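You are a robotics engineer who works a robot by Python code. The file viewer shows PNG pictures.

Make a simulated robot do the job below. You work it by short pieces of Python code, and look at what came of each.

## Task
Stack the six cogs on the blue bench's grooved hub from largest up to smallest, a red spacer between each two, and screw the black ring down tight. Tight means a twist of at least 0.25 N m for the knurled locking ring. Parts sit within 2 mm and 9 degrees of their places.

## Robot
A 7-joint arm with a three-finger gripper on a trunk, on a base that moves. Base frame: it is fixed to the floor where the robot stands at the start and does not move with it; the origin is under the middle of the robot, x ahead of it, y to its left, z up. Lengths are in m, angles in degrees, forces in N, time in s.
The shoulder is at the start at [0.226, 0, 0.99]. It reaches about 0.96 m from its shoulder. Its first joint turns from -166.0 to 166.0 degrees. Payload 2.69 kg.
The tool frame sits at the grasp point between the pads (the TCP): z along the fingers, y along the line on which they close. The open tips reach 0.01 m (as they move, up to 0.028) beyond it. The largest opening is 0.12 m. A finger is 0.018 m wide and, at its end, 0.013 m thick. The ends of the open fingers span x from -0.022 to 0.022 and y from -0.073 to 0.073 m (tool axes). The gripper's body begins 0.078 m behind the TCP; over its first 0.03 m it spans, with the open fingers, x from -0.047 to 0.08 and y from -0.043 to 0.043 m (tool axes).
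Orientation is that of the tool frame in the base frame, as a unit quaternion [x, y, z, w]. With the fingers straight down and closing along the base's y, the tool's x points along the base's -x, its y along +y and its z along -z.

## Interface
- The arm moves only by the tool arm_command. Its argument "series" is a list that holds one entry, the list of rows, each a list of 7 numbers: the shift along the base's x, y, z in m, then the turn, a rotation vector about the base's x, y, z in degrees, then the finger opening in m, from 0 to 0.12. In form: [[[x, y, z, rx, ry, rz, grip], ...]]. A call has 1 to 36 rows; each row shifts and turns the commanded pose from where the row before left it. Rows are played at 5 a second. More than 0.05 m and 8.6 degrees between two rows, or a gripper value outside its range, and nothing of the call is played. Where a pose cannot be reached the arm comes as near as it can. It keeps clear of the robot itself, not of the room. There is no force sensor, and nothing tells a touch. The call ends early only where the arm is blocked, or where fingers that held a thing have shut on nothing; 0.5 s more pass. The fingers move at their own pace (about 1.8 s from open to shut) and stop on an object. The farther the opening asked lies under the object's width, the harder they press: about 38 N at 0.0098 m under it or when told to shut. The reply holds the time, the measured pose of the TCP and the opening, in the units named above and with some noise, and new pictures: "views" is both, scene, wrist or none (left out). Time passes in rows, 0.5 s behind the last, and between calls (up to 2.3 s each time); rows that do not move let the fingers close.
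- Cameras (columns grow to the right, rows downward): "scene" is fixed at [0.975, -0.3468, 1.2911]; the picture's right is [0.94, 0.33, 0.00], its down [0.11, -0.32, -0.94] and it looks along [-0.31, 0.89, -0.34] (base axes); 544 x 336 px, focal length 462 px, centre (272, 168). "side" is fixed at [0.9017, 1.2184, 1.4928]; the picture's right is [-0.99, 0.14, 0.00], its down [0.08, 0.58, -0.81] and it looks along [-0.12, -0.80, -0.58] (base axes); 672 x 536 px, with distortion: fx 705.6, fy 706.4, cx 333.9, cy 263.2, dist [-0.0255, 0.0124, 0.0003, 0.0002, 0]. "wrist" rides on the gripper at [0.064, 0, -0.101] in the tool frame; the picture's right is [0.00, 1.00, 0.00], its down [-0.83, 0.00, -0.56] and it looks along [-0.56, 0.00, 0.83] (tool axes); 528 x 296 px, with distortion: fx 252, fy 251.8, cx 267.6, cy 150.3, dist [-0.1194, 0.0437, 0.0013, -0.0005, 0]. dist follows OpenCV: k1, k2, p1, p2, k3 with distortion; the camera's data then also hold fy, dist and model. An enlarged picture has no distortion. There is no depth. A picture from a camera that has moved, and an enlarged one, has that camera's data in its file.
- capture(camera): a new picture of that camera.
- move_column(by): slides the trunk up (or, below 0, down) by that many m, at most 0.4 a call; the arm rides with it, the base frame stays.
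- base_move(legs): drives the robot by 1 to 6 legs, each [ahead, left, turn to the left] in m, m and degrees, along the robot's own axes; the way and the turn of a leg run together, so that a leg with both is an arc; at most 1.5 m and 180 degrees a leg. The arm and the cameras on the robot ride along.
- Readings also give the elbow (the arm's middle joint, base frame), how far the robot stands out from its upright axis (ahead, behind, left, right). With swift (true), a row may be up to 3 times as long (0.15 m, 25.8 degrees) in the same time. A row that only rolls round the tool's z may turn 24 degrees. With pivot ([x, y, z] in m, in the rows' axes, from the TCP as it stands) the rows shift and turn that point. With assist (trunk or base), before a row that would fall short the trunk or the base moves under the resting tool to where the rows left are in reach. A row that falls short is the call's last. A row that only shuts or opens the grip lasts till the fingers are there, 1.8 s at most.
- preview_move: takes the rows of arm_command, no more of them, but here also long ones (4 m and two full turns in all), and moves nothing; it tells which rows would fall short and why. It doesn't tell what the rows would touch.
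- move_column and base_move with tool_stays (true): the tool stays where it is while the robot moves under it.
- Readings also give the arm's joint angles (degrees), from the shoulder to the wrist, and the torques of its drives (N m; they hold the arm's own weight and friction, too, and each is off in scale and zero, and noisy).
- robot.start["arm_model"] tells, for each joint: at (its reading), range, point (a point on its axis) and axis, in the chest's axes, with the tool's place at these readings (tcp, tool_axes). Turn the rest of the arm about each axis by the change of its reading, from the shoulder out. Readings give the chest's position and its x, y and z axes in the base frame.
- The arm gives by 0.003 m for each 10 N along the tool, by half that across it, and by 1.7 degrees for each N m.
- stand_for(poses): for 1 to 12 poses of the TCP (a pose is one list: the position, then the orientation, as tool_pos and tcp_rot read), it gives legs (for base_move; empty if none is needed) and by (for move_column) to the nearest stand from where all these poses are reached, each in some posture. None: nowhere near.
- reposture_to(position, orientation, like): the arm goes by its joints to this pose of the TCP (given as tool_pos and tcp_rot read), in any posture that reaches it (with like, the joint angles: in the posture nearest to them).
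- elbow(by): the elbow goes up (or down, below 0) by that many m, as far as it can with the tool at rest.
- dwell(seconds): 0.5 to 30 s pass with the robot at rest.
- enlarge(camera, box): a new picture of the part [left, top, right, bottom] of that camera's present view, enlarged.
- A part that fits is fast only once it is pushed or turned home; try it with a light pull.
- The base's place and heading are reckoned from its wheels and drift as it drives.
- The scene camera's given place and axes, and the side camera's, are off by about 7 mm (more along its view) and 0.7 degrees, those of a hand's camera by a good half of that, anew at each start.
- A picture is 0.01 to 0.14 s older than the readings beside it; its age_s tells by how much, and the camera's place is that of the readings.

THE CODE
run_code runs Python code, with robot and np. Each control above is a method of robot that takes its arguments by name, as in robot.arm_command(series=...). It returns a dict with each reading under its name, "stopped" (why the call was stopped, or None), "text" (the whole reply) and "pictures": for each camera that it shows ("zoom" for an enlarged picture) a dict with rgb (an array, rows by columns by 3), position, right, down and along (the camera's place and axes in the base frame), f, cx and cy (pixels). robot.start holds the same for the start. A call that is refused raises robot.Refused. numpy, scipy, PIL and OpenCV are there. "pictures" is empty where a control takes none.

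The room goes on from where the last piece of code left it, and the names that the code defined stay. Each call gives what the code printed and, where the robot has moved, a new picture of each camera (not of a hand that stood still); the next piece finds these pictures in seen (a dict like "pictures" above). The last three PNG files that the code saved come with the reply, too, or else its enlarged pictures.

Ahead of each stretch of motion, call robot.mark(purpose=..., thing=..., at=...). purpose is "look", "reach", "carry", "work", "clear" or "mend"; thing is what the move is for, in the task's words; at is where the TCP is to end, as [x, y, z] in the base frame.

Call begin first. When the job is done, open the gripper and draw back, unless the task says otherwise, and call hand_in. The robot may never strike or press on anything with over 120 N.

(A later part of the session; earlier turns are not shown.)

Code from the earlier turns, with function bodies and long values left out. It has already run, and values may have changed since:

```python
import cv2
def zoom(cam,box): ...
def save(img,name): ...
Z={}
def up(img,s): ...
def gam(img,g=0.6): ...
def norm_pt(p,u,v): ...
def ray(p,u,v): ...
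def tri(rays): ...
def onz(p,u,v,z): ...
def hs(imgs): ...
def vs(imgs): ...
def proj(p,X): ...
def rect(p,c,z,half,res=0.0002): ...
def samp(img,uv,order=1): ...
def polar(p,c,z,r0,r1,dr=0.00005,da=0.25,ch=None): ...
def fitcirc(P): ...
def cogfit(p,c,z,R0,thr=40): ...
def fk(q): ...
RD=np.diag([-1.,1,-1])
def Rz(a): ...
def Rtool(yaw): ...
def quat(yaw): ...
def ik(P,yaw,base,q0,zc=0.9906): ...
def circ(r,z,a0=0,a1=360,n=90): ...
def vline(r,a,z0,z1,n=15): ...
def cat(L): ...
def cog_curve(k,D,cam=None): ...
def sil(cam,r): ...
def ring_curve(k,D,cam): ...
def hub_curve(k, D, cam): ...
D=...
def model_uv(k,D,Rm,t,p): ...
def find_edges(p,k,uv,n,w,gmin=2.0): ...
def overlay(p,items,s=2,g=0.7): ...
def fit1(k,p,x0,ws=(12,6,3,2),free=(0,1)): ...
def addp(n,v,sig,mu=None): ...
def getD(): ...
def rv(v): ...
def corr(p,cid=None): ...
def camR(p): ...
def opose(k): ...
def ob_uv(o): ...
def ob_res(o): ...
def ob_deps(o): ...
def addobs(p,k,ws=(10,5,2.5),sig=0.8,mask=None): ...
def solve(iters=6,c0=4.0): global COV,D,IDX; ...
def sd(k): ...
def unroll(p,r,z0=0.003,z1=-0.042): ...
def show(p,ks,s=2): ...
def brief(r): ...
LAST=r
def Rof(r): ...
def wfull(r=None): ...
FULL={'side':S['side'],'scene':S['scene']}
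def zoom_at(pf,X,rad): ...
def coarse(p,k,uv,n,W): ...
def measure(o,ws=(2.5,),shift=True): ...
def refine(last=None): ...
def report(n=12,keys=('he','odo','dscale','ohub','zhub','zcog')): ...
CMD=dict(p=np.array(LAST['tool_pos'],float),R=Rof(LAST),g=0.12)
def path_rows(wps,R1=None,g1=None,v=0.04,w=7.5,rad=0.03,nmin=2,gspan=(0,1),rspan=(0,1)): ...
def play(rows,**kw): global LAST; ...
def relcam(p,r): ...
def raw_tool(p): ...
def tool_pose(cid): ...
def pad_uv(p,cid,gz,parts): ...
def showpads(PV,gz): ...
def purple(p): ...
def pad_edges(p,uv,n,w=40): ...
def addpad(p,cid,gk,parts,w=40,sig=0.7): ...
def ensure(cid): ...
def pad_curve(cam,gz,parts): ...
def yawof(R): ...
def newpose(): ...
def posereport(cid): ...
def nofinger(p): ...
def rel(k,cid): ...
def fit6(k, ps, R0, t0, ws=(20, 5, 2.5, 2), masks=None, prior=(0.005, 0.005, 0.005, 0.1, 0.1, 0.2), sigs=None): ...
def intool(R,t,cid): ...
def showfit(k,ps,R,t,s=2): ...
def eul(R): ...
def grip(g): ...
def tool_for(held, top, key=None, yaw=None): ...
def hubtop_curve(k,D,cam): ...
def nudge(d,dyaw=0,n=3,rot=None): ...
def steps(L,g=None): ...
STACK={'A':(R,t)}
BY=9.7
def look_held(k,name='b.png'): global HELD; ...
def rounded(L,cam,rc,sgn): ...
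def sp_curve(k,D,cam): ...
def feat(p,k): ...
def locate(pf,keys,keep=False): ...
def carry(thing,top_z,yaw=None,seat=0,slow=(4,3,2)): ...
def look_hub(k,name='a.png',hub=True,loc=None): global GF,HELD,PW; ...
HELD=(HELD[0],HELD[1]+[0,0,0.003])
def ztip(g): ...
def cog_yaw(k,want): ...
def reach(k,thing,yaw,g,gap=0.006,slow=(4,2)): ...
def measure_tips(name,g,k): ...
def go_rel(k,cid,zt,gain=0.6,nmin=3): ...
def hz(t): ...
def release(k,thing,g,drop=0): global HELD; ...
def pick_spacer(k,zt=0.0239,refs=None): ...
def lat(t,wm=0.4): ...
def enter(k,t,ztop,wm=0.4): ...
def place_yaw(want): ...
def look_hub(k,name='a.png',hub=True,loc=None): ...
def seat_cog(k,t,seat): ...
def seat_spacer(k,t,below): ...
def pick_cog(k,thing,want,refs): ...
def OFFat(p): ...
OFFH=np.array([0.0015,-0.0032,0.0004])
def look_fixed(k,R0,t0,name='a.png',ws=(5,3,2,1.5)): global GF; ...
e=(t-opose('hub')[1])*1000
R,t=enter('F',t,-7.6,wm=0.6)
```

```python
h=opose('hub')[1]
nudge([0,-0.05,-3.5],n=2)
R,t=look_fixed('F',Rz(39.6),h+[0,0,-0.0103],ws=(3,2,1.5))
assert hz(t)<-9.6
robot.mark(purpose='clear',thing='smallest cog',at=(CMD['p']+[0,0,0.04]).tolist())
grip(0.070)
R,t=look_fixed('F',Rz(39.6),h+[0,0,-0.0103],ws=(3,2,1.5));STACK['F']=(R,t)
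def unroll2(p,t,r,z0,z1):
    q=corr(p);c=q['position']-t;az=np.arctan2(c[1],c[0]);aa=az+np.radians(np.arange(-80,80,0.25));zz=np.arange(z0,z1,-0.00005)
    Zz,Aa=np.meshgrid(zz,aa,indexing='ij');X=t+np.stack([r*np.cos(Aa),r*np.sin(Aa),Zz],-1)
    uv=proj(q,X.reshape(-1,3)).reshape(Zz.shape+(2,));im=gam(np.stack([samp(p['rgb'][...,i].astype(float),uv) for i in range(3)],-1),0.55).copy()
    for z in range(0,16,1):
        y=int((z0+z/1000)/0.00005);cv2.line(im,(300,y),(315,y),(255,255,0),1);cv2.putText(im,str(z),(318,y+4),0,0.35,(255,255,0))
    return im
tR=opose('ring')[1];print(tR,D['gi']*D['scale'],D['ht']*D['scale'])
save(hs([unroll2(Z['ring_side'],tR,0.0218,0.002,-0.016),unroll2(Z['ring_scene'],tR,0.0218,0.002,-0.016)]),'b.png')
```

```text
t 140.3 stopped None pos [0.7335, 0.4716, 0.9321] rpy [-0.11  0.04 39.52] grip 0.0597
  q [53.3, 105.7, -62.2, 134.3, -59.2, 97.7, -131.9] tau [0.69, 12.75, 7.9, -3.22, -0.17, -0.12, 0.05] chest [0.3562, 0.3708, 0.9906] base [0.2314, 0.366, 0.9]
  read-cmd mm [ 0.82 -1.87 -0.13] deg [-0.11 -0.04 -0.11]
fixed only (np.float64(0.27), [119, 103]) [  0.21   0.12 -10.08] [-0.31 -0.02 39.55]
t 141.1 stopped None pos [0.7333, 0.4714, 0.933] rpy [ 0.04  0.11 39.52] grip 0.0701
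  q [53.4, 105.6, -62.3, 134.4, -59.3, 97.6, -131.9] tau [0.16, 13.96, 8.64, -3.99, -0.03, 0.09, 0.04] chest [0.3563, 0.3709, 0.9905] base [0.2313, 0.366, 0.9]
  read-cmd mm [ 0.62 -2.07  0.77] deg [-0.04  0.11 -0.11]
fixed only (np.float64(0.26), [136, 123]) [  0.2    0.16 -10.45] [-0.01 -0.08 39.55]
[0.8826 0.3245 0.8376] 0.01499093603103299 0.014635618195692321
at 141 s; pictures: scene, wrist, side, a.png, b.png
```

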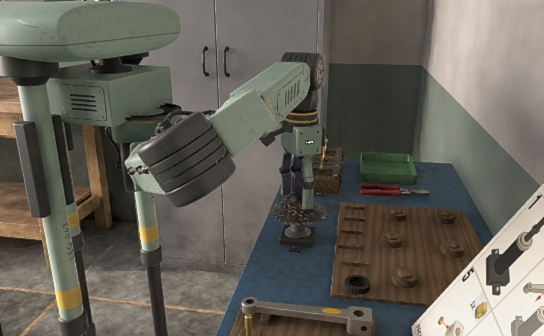

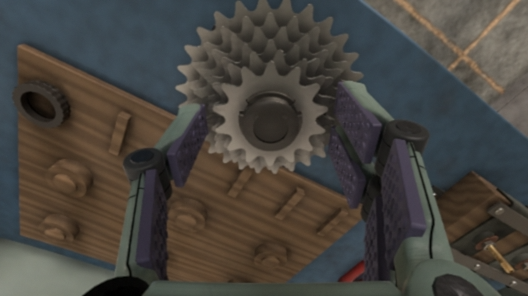

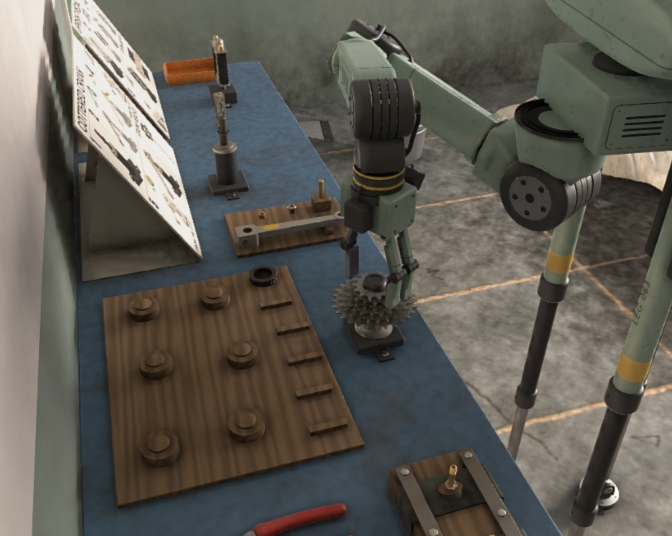

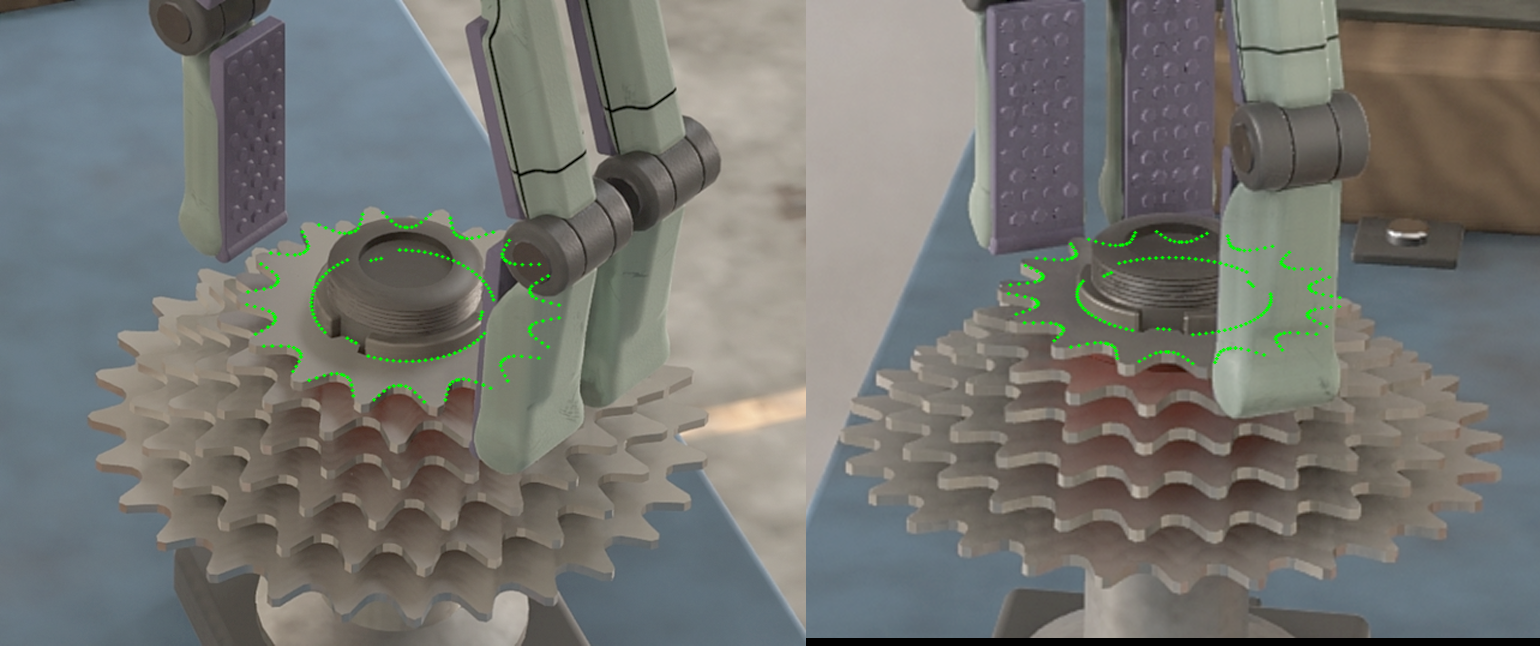

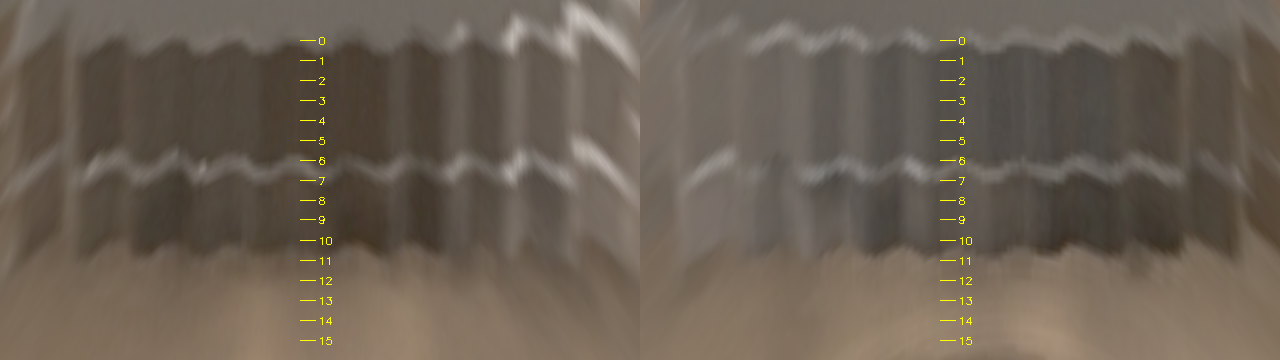

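```python
reach('ring','black ring',33,0.052,gap=0.005)
pf=newpose();locate(pf,['ring']);print(rel('ring',pf['cid']))
PR=zoom_at(pf,tR,0.027)
im,rr,aa=polar(corr(PR),tR,tR[2],0.013,0.024)
save(vs([gam(im,0.55),show(PR,['ring'],2.5)]),'a.png')
```

```text
t 144.0 stopped None pos [0.8814, 0.326, 0.8722] rpy [ 0.22 -0.06 32.63] grip 0.0522
  q [65.2, 96.3, -75.9, 115.6, -78.0, 99.7, -159.9] tau [0.84, 17.02, 10.89, -0.93, -0.11, -0.07, 0.03] chest [0.3563, 0.3709, 0.9904] base [0.2314, 0.366, 0.9]
  read-cmd mm [ 0.01 -1.58  1.4 ] deg [ 0.22  0.07 -0.37]
elbow [0.6394, 0.0631, 1.0385]
locate ring 90 0.05
w78 true [0.8831 0.3252 0.8715] [ 0.13  0.03 32.99] | true-cmd [ 1.75 -2.39  0.71] [ 0.09  0.09 -0.01] | raw-cmd [ 0.85 -2.99  0.57] [ 0.08  0.08 -0.01]
[ 0.8317 -0.3697 33.8996]
at 144 s; pictures: scene, wrist, side, a.png
```

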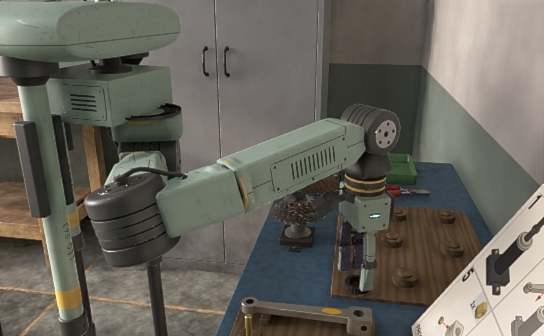

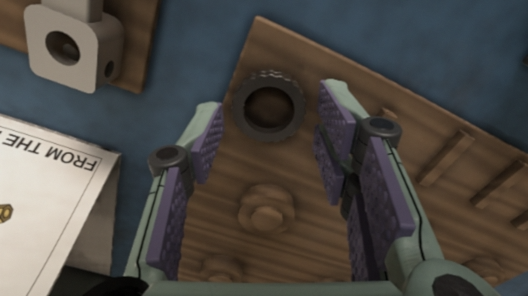

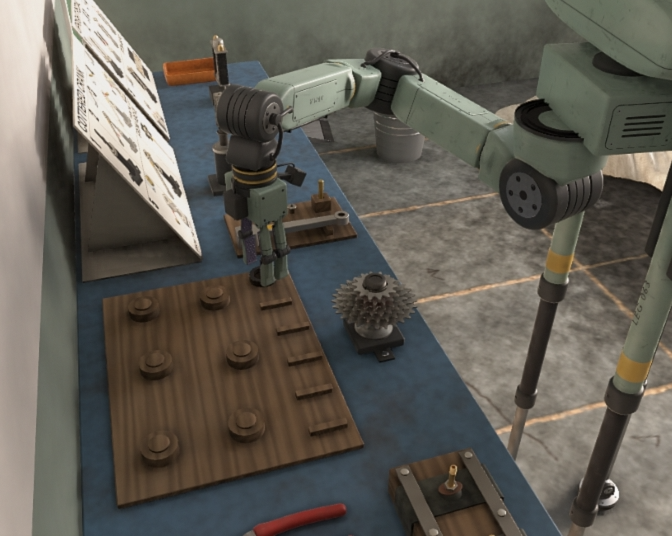

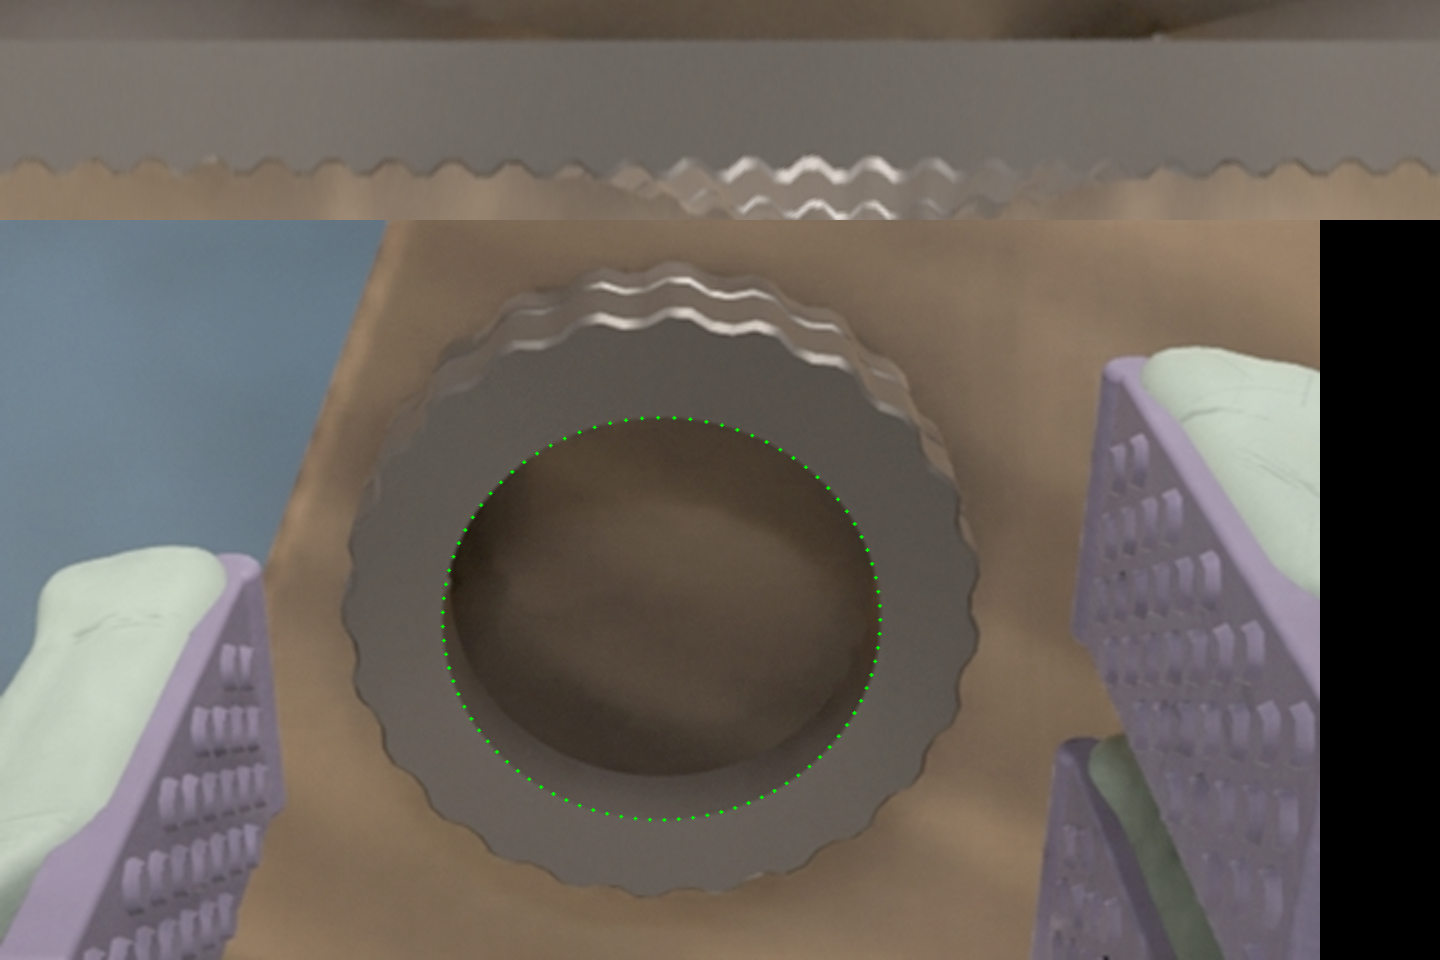

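```python
go_rel('ring',pf['cid'],0.0205,gain=0.6)
grip(0.032)
look_held('ring','c.png')
assert 0.041<LAST['gripper_width']<0.046 and abs(eul(RD@HELD[0])[:2]).max()<1.5
Rt,pt=tool_for(HELD,h+[0,0,0.0085],yaw=70);pt=pt-OFFH;c=CMD['p'];zc=h[2]+HELD[1][2]+0.04
d=c-pt;d[2]=0;mid=pt+d/np.linalg.norm(d)*0.08
rows=path_rows([[c[0],c[1],zc-0.02],[mid[0],mid[1],zc],[pt[0],pt[1],zc],pt+[0,0,0.009]],Rt,rad=[0.05,0.04,0.02],rspan=(0.3,0.95),v=0.035)
rows=np.vstack([rows]+[[0,0,-s/1000,0,0,0,CMD['g']] for s in(4,3,2)])
pv=robot.preview_move(series=[rows.tolist()+[[0,0,0,0,0,-110,CMD['g']]]*3])['text'];print(pv);assert pv.startswith('every')
robot.mark(purpose='carry',thing='black ring',at=(pt-[0,0,0.004]).tolist())
r=play(rows)
def look_ring(name='a.png',guess=None,tilt=0.03):
    global GF,PW,HELD
    pf=newpose();Rt,tt=tool_pose(pf['cid']);t0=CMD['p']+OFFH+CMD['R']@HELD[1] if guess is None else guess
    GF={c:zoom_at(FULL[c],h,0.03) for c in FULL};ps=list(GF.values())
    R,t=fit6('ring',ps,np.eye(3),t0,ws=(11,4,2.5,1.5),masks=[nofinger(p) for p in ps],prior=(.003,.003,.003,tilt,tilt,1e-4));print('fixed',fit6.info,((t-h)*1000).round(2),eul(R))
    PW=zoom_at(pf,tt+Rt@HELD[1],0.025)
    Rw,tw=fit6('ring',[PW],np.eye(3),tt+Rt@HELD[1],prior=(.003,.003,.003,tilt,tilt,1e-4));hw=intool(Rw,tw,pf['cid']);print('wrist',fit6.info,(hw[1]*1000).round(2),eul(RD@hw[0]))
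    look_ring.hw=hw
    save(vs([hs([showfit('ring',[ps[0]],R,t,2)[0][220:800,300:1050],showfit('ring',[ps[1]],R,t,2.5)[0][130:710,300:1050]]),showfit('ring',[PW],Rw,tw,2)[0]]),name);return R,t
R,t=look_ring()
```

```text
d [ -0.0796  -0.7936 -12.8771]
t 144.9 stopped None pos [0.8822, 0.3259, 0.8587] rpy [ 0.22 -0.06 32.63] grip 0.0522
  q [65.5, 95.3, -77.3, 116.2, -79.4, 98.8, -160.0] tau [0.14, 17.25, 10.97, -0.83, -0.11, 0.01, 0.07] chest [0.3562, 0.3709, 0.9904] base [0.2313, 0.366, 0.9]
  read-cmd mm [ 0.89 -0.89  0.78] deg [ 0.22  0.07 -0.37]
t 145.8 stopped None pos [0.8822, 0.3259, 0.8588] rpy [ 0.22 -0.06 32.63] grip 0.0433
  q [65.5, 95.3, -77.3, 116.2, -79.4, 98.8, -160.0] tau [0.34, 17.52, 10.71, -1.19, 0.04, 0.08, 0.06] chest [0.3562, 0.3709, 0.9904] base [0.2314, 0.366, 0.9]
  read-cmd mm [ 0.89 -0.89  0.88] deg [ 0.22  0.07 -0.37]
(np.float64(0.06), [86], array([0.1 , 0.07, 0.24, 0.34, 0.35, 0.01])) in tool [ 0.47  0.36 20.26] [ -0.19  -0.11 -33.02] moved [-1.25  0.81 -0.44]
every row is in reach
t 149.3 stopped None pos [0.7325, 0.473, 0.9491] rpy [-0.04 -0.25 69.96] grip 0.0433
  q [52.0, 104.3, -59.2, 133.1, -58.2, 100.9, -161.0] tau [0.5, 13.6, 8.4, -3.92, -0.07, 0.03, 0.05] chest [0.3563, 0.3709, 0.9908] base [0.2313, 0.366, 0.9]
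  read-cmd mm [ 0.58 -0.53  0.74] deg [ 0.23 -0.12 -0.04]
fixed (np.float64(0.13), [80, 63], array([0.04, 0.05, 0.04, 0.13, 0.19, 0.01])) [0.1  1.12 9.51] [ 0.03 -0.15  0.  ]
wrist (np.float64(0.06), [86], array([0.04, 0.1 , 0.22, 0.32, 0.29, 0.01])) [ 0.5   0.31 20.21] [ -0.11   0.02 -70.23]
at 149 s; pictures: scene, wrist, side, c.png, a.png
```

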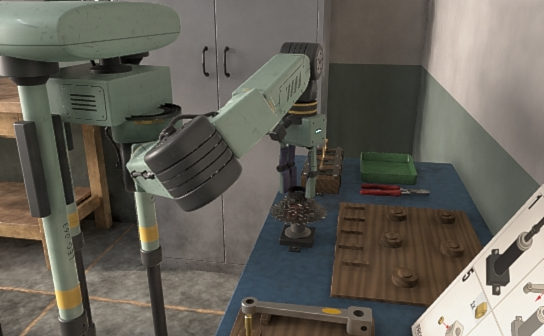

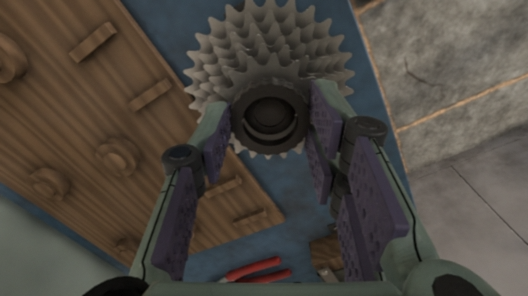

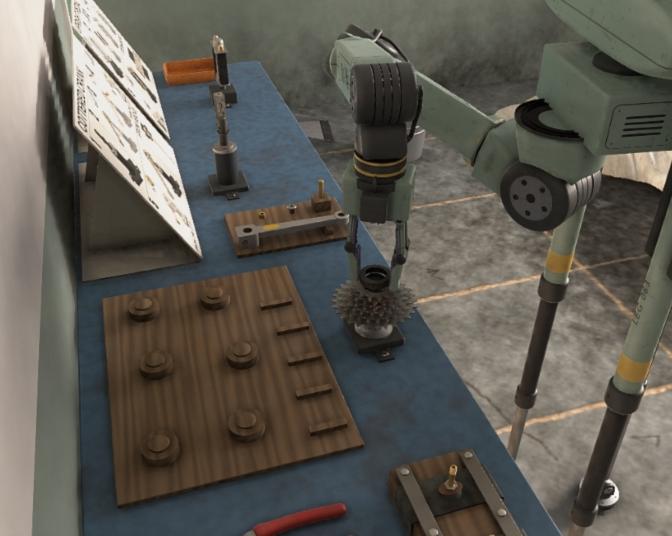

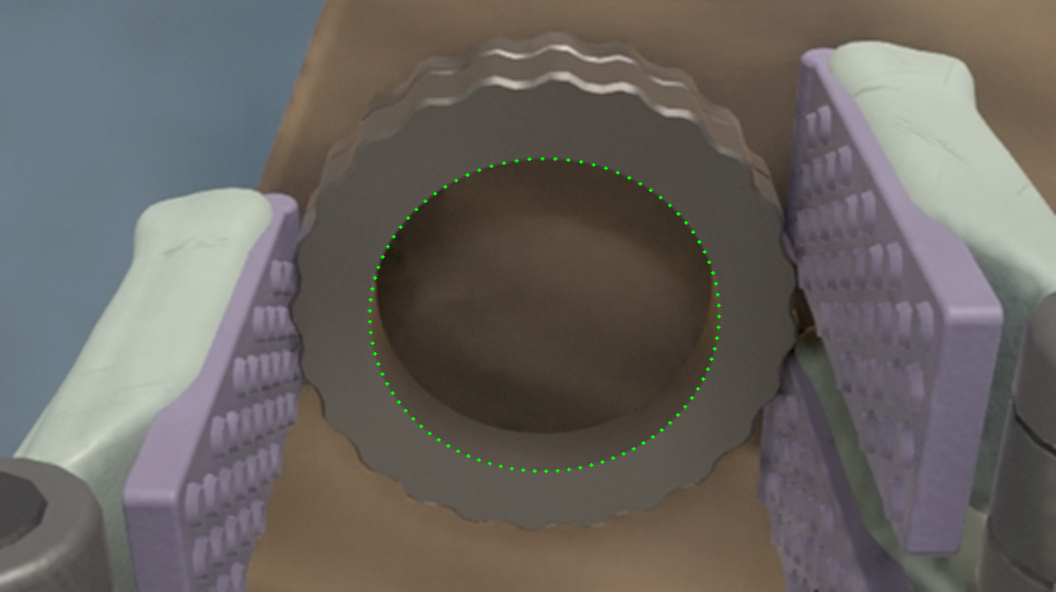

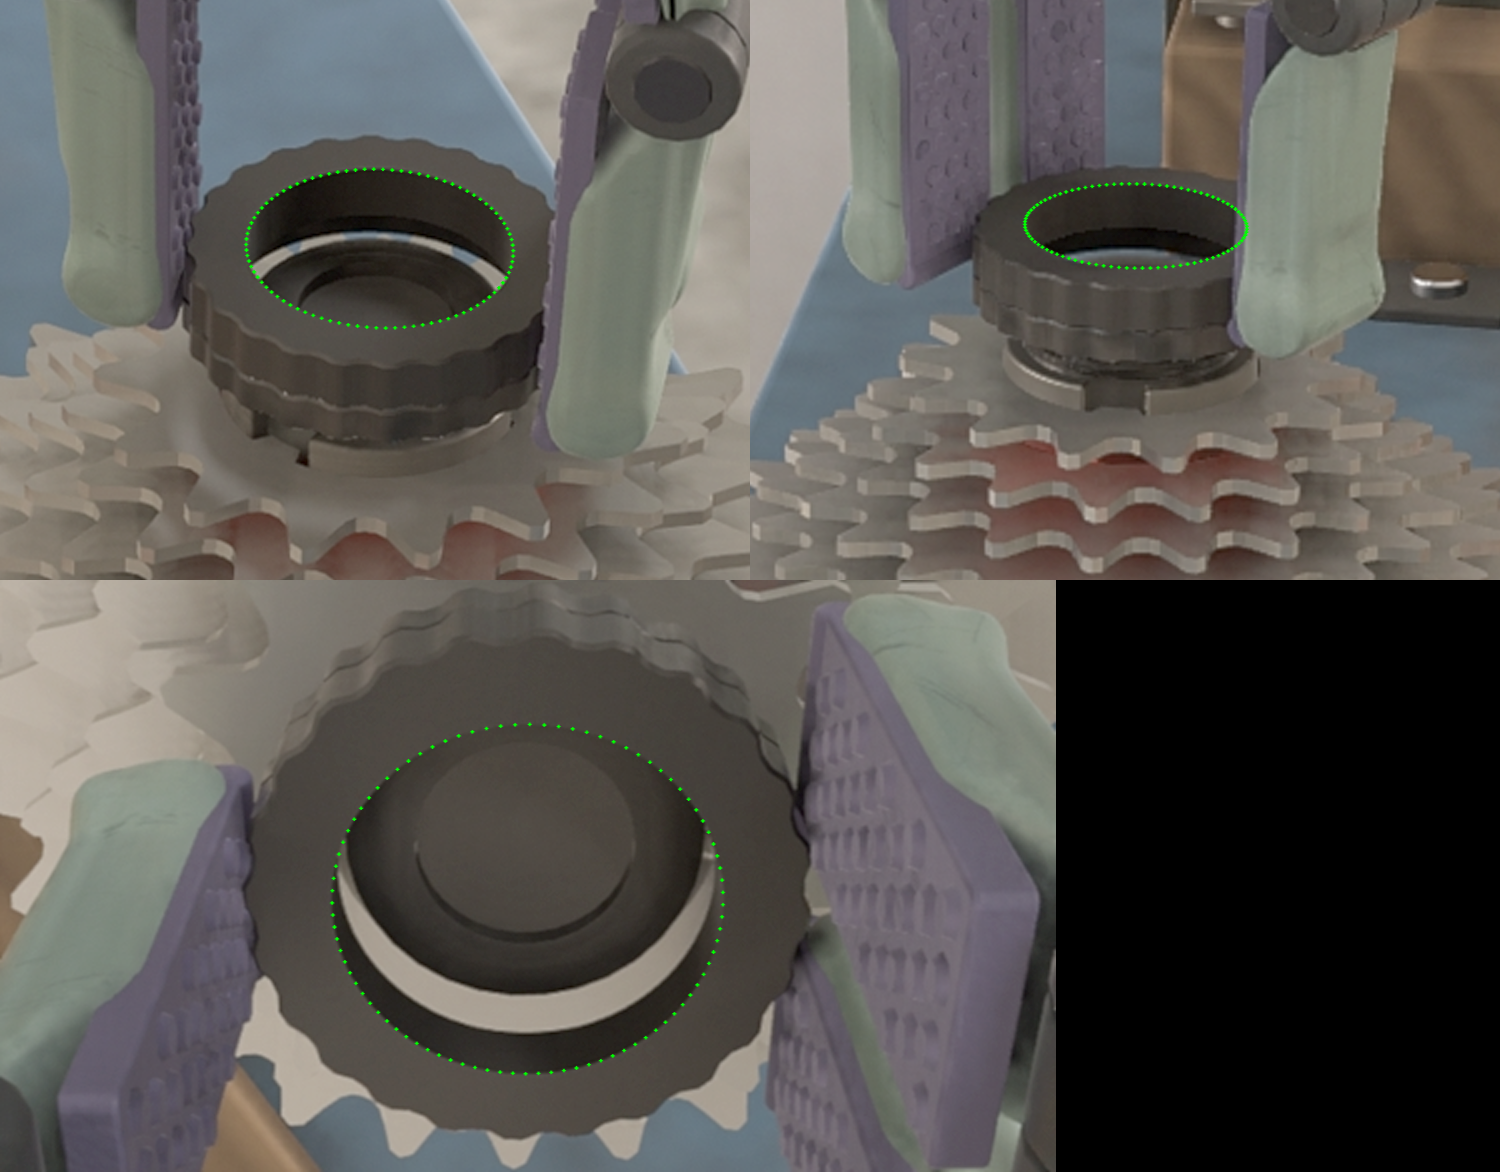

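```python
steps([[-0.1,-0.75,-0.6],[0,0,-1.2],[0,0,-1.2]])
R,t=look_ring(guess=h+[0,0.0002,0.0065])
```

```text
t 150.3 stopped None pos [0.7318, 0.4709, 0.9461] rpy [ 0.    0.   69.89] grip 0.0433
  q [52.1, 104.0, -59.7, 133.5, -58.6, 100.9, -161.0] tau [0.27, 14.6, 9.1, -4.3, -0.26, 0.24, 0.09] chest [0.3565, 0.3711, 0.9907] base [0.2314, 0.3661, 0.9]
  read-cmd mm [-0.02 -1.88  0.74] deg [ 0.    0.   -0.11]
fixed (np.float64(0.11), [80, 69], array([0.03, 0.05, 0.03, 0.13, 0.19, 0.01])) [0.02 0.46 4.97] [-0.11  0.    0.  ]
wrist (np.float64(0.05), [84], array([0.05, 0.1 , 0.22, 0.32, 0.29, 0.01])) [ 0.38  0.32 20.32] [  0.01   0.11 -70.15]
at 150 s; pictures: scene, wrist, side, a.png
```

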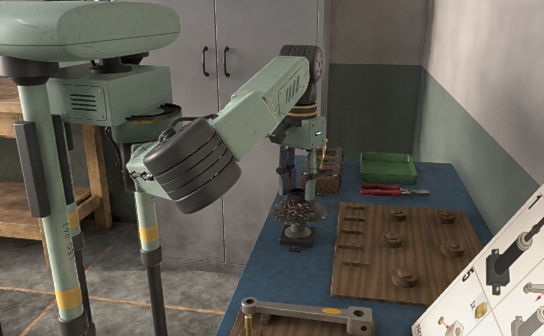

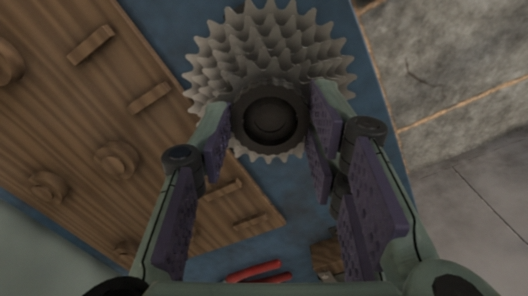

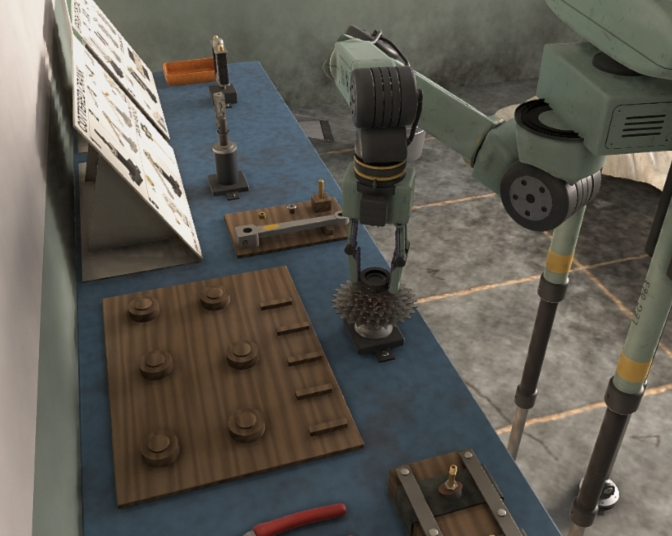

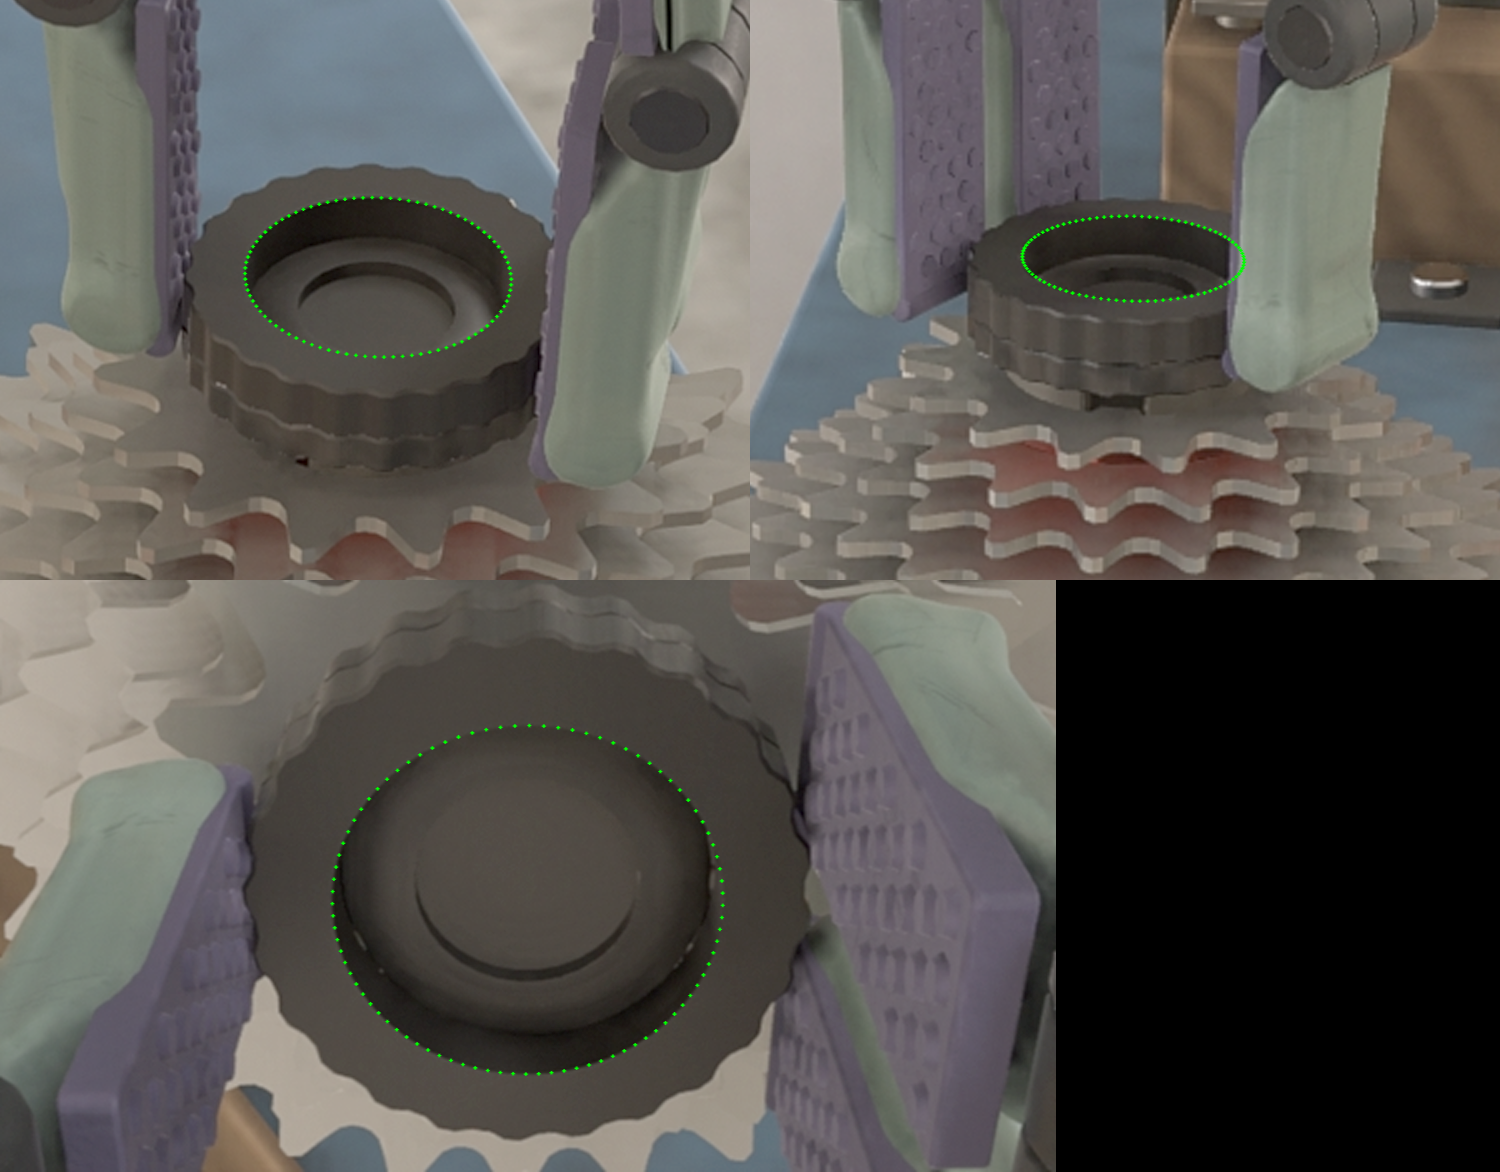

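```python
steps([[0,-0.3,-0.8],[0,0,-1.2]])
R,t=look_ring(guess=h+[0,0.0002,0.0042]);print('cmd ring',((CMD['p']+OFFH+CMD['R']@HELD[1]-h)*1000).round(2))
```

```text
t 150.9 stopped None pos [0.7318, 0.4708, 0.9461] rpy [-0.07 -0.09 69.89] grip 0.0433
  q [52.1, 103.9, -59.7, 133.5, -58.7, 100.8, -161.0] tau [1.43, 13.45, 7.18, -2.99, -0.5, 0.65, 0.04] chest [0.3561, 0.371, 0.9909] base [0.2313, 0.3661, 0.9]
  read-cmd mm [-0.02 -1.68  2.74] deg [ 0.07 -0.09 -0.11]
fixed (np.float64(0.07), [80, 67], array([0.04, 0.05, 0.03, 0.13, 0.18, 0.01])) [-0.03 -0.03  4.56] [-0.14  0.01  0.  ]
wrist (np.float64(0.05), [87], array([0.04, 0.1 , 0.21, 0.31, 0.29, 0.01])) [ 0.35  0.32 20.38] [  0.07  -0.05 -70.15]
cmd ring [-0.1  -1.05  3.5 ]
at 151 s; pictures: scene, wrist, side, a.png
```

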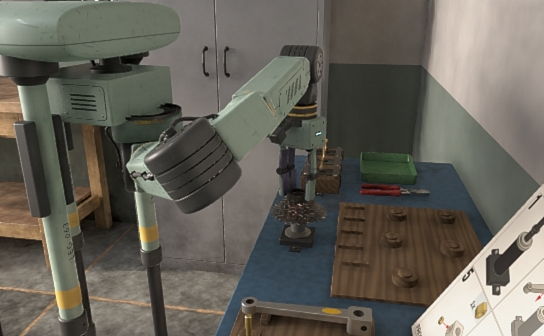

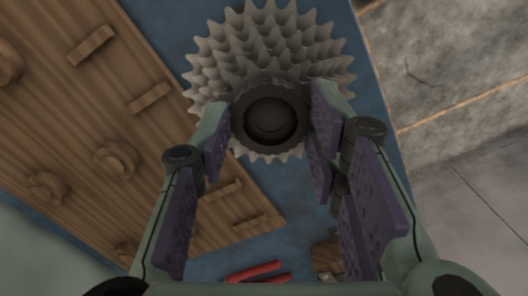

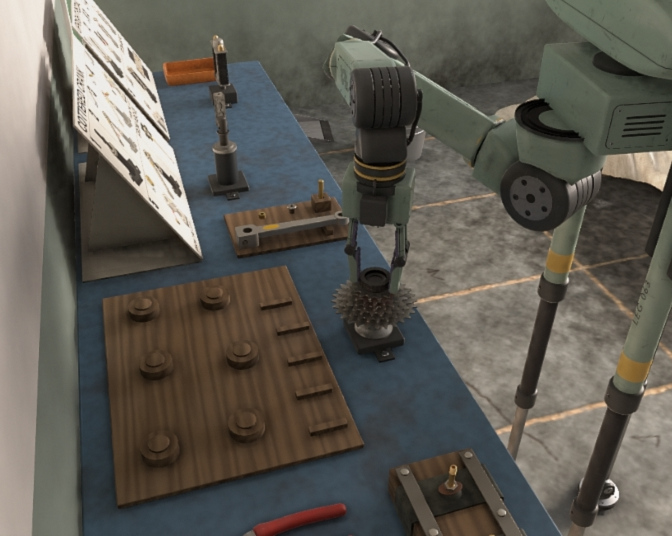

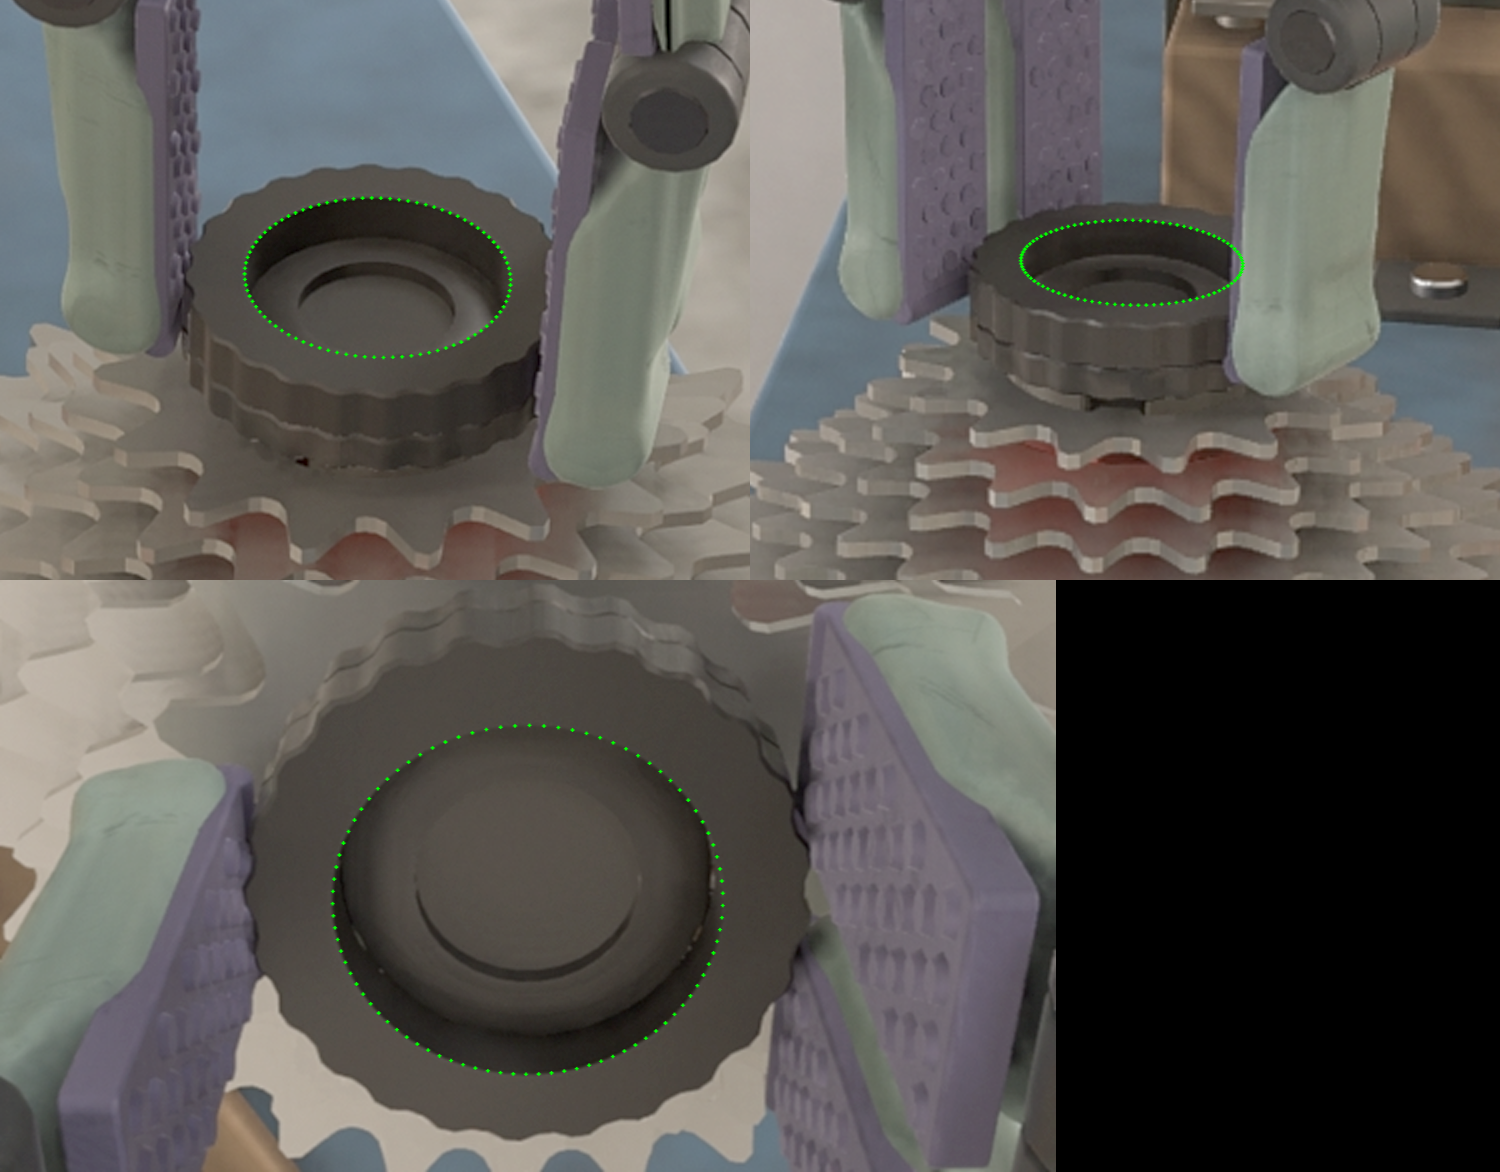

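```python
YAW=[70.0]
def roll(total,step=20,first=None,g=None,last=None):
    g=CMD['g'] if g is None else g;rows=[];s=np.sign(total);rem=total
    if first is not None: rows.append([first[0]/1000,first[1]/1000,first[2]/1000,0,0,8*s,g]);rem-=8*s
    if last is not None: rem-=8*s
    n=int(np.ceil(abs(rem)/step));rows+=[[0,0,0,0,0,rem/n,g]]*n
    if last is not None: rows.append([last[0]/1000,last[1]/1000,last[2]/1000,0,0,8*s,g])
    r=play(rows);YAW[0]+=total;return r
robot.mark(purpose='work',thing='black ring',at=(h+[0,0,0.0205]).tolist())
roll(-160,first=(-0.4,0.6,0))
R,t=look_ring(guess=h+[0,0,0.004]);print('cmd ring',((CMD['p']+OFFH+CMD['R']@HELD[1]-h)*1000).round(2))
```

```text
t 153.2 stopped None pos [0.731, 0.471, 0.9451] rpy [  0.     0.   -90.49] grip 0.0433
  q [56.9, 112.4, -62.3, 133.5, -55.0, 93.0, -6.0] tau [0.57, 12.68, 7.19, -3.1, 0.03, -0.15, 0.09] chest [0.3561, 0.3709, 0.99] base [0.2314, 0.366, 0.9]
  read-cmd mm [-0.42 -2.08  1.74] deg [ 0.    0.   -0.49]
fixed (np.float64(0.08), [80, 76], array([0.03, 0.05, 0.03, 0.12, 0.17, 0.01])) [-0.03 -0.02  4.11] [-0.16 -0.03 -0.  ]
wrist (np.float64(0.04), [86], array([0.02, 0.1 , 0.21, 0.31, 0.28, 0.01])) [ 0.38  0.37 20.27] [ 0.04  0.16 90.13]
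cmd ring [0.36 0.33 3.5 ]
at 153 s; pictures: scene, wrist, side, a.png
```

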